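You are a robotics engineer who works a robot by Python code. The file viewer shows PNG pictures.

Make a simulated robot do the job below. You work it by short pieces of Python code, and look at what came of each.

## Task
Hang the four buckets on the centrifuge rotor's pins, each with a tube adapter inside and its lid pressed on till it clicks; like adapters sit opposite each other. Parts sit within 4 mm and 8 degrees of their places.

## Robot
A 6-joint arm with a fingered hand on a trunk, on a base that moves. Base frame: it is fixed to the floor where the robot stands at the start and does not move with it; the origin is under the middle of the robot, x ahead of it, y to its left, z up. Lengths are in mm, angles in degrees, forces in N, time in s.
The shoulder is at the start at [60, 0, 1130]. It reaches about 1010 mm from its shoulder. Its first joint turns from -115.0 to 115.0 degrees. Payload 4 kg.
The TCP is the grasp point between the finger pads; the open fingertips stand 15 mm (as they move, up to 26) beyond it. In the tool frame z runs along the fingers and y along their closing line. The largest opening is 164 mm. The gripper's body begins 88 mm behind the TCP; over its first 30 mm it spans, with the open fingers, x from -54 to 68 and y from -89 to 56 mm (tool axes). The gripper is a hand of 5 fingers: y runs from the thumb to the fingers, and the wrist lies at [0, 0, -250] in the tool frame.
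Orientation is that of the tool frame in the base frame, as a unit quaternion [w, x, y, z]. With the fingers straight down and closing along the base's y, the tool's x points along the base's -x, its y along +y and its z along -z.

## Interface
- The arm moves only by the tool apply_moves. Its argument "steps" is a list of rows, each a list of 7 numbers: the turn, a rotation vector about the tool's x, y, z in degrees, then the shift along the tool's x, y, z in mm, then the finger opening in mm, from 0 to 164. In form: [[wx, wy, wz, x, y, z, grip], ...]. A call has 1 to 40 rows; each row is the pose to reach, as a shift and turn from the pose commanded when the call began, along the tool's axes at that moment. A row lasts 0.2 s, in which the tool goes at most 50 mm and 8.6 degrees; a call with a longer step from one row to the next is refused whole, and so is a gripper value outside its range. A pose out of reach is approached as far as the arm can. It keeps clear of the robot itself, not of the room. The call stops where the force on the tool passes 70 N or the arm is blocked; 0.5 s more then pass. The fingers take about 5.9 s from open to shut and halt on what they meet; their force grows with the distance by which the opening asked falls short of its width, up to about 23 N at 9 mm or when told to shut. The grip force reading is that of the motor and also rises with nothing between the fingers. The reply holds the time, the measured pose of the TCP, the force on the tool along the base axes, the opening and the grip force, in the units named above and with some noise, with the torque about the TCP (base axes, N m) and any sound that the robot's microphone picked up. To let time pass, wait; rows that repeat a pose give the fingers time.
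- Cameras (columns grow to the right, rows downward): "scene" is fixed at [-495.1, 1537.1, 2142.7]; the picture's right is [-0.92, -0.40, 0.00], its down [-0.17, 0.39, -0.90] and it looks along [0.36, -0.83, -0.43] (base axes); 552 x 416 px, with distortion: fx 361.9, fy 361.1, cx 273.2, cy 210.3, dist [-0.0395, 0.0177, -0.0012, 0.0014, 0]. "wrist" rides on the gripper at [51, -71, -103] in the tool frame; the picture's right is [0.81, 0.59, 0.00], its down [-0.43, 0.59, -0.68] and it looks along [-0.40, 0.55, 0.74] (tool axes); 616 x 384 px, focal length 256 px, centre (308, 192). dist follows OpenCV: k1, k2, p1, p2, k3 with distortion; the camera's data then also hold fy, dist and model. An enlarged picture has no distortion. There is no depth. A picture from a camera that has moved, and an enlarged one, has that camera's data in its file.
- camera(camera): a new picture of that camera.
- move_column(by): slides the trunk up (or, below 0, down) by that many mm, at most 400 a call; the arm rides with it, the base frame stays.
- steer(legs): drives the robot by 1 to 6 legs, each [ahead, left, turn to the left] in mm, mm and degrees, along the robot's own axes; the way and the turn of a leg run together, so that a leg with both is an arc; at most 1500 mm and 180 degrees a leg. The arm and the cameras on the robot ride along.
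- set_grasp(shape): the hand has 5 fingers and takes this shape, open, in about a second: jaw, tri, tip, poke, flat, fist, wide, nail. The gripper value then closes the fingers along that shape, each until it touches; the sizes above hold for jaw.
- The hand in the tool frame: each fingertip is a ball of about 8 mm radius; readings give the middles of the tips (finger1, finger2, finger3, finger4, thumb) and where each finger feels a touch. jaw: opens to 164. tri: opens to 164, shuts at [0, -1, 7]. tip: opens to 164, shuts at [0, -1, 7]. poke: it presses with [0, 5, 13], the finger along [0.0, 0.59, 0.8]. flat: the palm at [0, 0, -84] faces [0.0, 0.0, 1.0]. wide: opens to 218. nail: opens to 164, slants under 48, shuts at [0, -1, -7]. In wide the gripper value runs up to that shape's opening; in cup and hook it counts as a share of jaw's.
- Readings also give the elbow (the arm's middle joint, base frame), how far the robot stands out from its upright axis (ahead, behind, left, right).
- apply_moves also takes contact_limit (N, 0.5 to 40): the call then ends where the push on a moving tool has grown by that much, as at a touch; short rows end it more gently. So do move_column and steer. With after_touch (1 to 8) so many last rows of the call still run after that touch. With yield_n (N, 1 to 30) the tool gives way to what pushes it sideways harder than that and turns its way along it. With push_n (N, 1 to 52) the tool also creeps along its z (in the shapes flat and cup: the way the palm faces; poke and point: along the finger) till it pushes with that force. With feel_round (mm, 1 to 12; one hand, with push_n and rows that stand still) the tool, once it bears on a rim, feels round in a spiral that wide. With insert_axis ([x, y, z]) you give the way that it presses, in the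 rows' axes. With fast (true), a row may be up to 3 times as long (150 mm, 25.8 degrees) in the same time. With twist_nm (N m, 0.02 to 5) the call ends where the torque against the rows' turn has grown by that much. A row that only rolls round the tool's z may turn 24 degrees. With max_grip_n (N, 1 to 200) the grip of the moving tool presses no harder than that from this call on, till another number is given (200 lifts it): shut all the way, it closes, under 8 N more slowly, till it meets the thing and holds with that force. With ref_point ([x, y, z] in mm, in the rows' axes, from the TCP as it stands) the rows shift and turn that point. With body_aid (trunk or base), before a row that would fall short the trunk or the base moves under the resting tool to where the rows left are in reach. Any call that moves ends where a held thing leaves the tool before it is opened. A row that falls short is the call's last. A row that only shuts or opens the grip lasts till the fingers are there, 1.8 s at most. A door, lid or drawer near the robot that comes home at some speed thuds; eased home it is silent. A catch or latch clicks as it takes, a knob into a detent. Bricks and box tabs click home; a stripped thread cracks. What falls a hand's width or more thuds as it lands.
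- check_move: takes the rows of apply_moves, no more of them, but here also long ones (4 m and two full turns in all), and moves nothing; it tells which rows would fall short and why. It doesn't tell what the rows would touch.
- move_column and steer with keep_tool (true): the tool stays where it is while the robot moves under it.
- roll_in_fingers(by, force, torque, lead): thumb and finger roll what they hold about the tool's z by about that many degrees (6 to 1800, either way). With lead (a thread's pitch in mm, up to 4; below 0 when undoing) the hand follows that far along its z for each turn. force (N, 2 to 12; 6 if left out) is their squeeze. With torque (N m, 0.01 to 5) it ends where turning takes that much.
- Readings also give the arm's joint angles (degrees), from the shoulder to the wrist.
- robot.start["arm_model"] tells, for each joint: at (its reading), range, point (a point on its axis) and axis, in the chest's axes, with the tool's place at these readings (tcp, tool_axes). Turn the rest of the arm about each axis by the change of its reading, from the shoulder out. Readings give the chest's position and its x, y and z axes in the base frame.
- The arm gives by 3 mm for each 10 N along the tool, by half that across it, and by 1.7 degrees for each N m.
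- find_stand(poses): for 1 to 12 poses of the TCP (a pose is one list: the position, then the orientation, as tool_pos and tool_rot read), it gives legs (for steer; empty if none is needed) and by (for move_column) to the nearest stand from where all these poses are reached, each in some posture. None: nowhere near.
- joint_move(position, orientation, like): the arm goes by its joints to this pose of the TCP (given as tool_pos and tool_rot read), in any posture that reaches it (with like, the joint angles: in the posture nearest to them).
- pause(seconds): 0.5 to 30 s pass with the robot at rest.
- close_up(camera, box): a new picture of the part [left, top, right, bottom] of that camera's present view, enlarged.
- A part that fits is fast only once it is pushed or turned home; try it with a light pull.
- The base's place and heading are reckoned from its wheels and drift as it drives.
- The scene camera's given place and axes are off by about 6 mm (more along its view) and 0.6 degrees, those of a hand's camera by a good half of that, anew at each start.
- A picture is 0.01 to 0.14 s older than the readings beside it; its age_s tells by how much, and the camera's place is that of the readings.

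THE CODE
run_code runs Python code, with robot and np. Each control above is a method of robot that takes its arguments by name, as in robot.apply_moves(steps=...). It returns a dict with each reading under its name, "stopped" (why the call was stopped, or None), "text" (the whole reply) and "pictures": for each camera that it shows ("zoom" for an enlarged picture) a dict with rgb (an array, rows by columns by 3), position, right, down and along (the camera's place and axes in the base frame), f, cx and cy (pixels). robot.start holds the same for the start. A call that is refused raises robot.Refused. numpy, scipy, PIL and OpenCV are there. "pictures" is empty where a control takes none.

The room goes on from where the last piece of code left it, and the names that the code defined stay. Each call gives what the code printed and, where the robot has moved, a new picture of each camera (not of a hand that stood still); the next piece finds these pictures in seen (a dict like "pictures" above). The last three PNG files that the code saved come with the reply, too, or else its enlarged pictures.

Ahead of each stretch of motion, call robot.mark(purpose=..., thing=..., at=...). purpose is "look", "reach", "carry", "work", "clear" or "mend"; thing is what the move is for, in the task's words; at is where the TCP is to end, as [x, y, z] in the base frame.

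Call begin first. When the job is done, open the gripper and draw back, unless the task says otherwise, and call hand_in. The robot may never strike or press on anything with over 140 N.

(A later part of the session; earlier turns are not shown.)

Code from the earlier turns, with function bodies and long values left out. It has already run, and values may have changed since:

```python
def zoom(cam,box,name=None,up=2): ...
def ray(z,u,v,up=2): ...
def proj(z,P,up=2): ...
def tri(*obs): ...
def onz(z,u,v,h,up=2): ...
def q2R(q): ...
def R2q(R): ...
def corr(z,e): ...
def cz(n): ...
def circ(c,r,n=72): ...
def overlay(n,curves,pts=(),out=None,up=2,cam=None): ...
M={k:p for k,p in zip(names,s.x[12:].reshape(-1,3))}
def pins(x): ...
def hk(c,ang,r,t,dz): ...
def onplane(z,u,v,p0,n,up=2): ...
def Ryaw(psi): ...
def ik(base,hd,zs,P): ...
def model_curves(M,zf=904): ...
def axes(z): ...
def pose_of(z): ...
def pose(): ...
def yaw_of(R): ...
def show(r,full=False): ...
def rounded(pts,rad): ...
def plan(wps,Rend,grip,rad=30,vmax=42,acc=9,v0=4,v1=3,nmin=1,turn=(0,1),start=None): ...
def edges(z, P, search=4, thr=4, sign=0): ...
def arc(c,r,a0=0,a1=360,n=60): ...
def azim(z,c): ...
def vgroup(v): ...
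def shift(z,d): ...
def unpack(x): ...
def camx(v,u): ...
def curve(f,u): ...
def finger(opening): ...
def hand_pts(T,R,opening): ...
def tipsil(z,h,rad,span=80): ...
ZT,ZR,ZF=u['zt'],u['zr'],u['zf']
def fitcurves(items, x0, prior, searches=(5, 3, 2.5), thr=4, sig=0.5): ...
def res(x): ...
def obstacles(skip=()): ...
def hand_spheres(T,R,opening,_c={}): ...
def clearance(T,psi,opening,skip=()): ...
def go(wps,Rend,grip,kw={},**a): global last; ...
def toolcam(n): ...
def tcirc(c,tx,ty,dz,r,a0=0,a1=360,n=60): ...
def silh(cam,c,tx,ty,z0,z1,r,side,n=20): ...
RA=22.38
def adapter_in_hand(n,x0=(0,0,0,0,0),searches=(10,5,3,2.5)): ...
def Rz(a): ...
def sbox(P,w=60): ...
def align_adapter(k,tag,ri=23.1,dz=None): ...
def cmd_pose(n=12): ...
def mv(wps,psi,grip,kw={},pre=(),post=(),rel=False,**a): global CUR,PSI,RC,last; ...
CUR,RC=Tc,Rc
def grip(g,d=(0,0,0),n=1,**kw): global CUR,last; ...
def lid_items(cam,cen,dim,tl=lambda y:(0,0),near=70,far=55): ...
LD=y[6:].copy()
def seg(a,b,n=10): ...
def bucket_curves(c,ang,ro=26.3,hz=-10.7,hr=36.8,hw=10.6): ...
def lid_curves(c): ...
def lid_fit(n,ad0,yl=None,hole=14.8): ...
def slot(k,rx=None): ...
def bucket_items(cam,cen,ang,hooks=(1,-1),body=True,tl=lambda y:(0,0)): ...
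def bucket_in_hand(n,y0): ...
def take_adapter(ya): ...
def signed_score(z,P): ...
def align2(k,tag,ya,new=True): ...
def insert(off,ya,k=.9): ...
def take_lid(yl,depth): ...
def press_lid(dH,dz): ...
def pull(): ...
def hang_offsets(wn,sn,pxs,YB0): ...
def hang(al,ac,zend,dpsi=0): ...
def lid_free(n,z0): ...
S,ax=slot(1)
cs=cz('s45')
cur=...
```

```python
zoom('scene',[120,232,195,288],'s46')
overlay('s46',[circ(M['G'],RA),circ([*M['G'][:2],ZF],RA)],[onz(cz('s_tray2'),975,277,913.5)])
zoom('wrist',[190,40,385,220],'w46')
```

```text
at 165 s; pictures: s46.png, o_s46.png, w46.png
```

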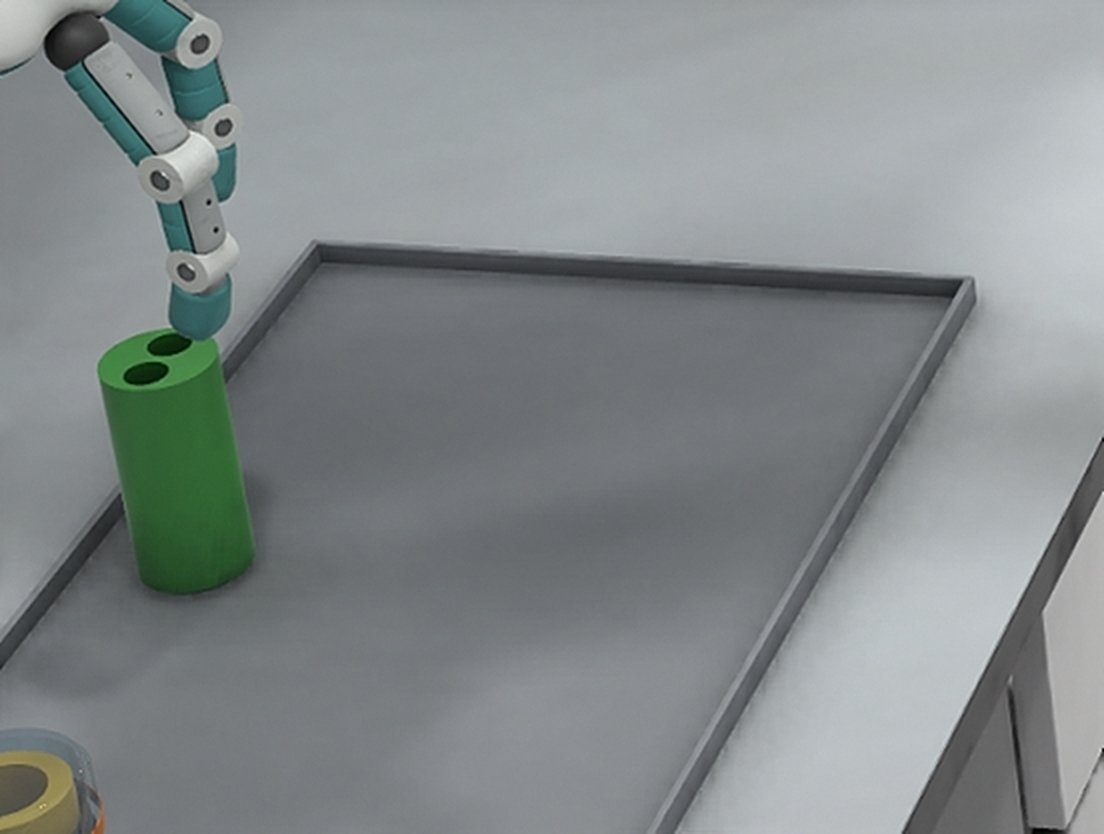

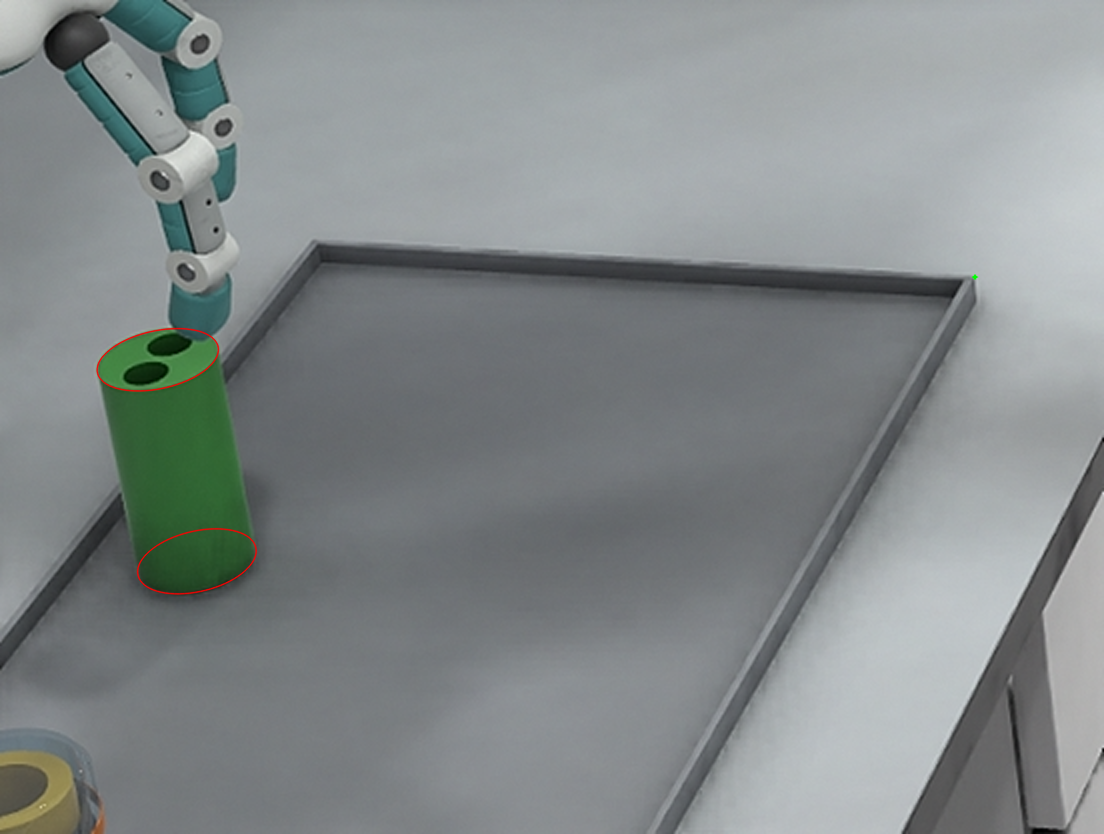

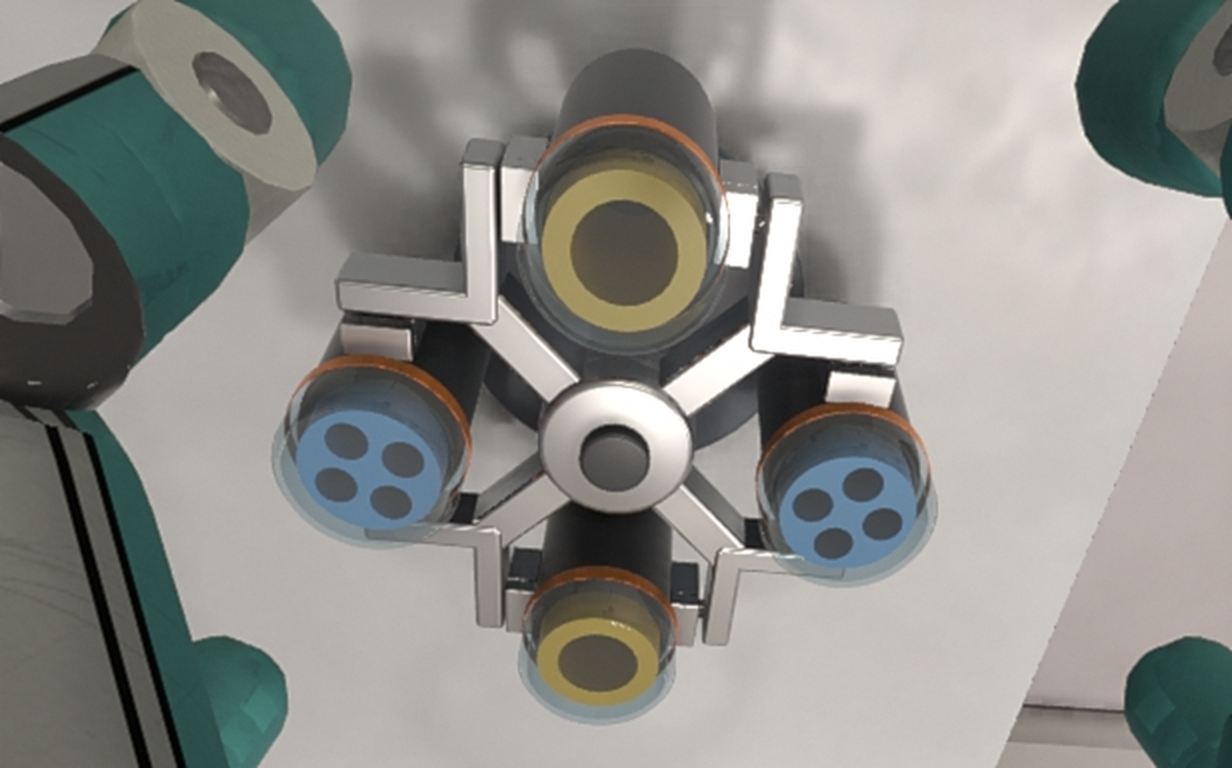

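Request:
hand_in()

```text
Handed in.
```

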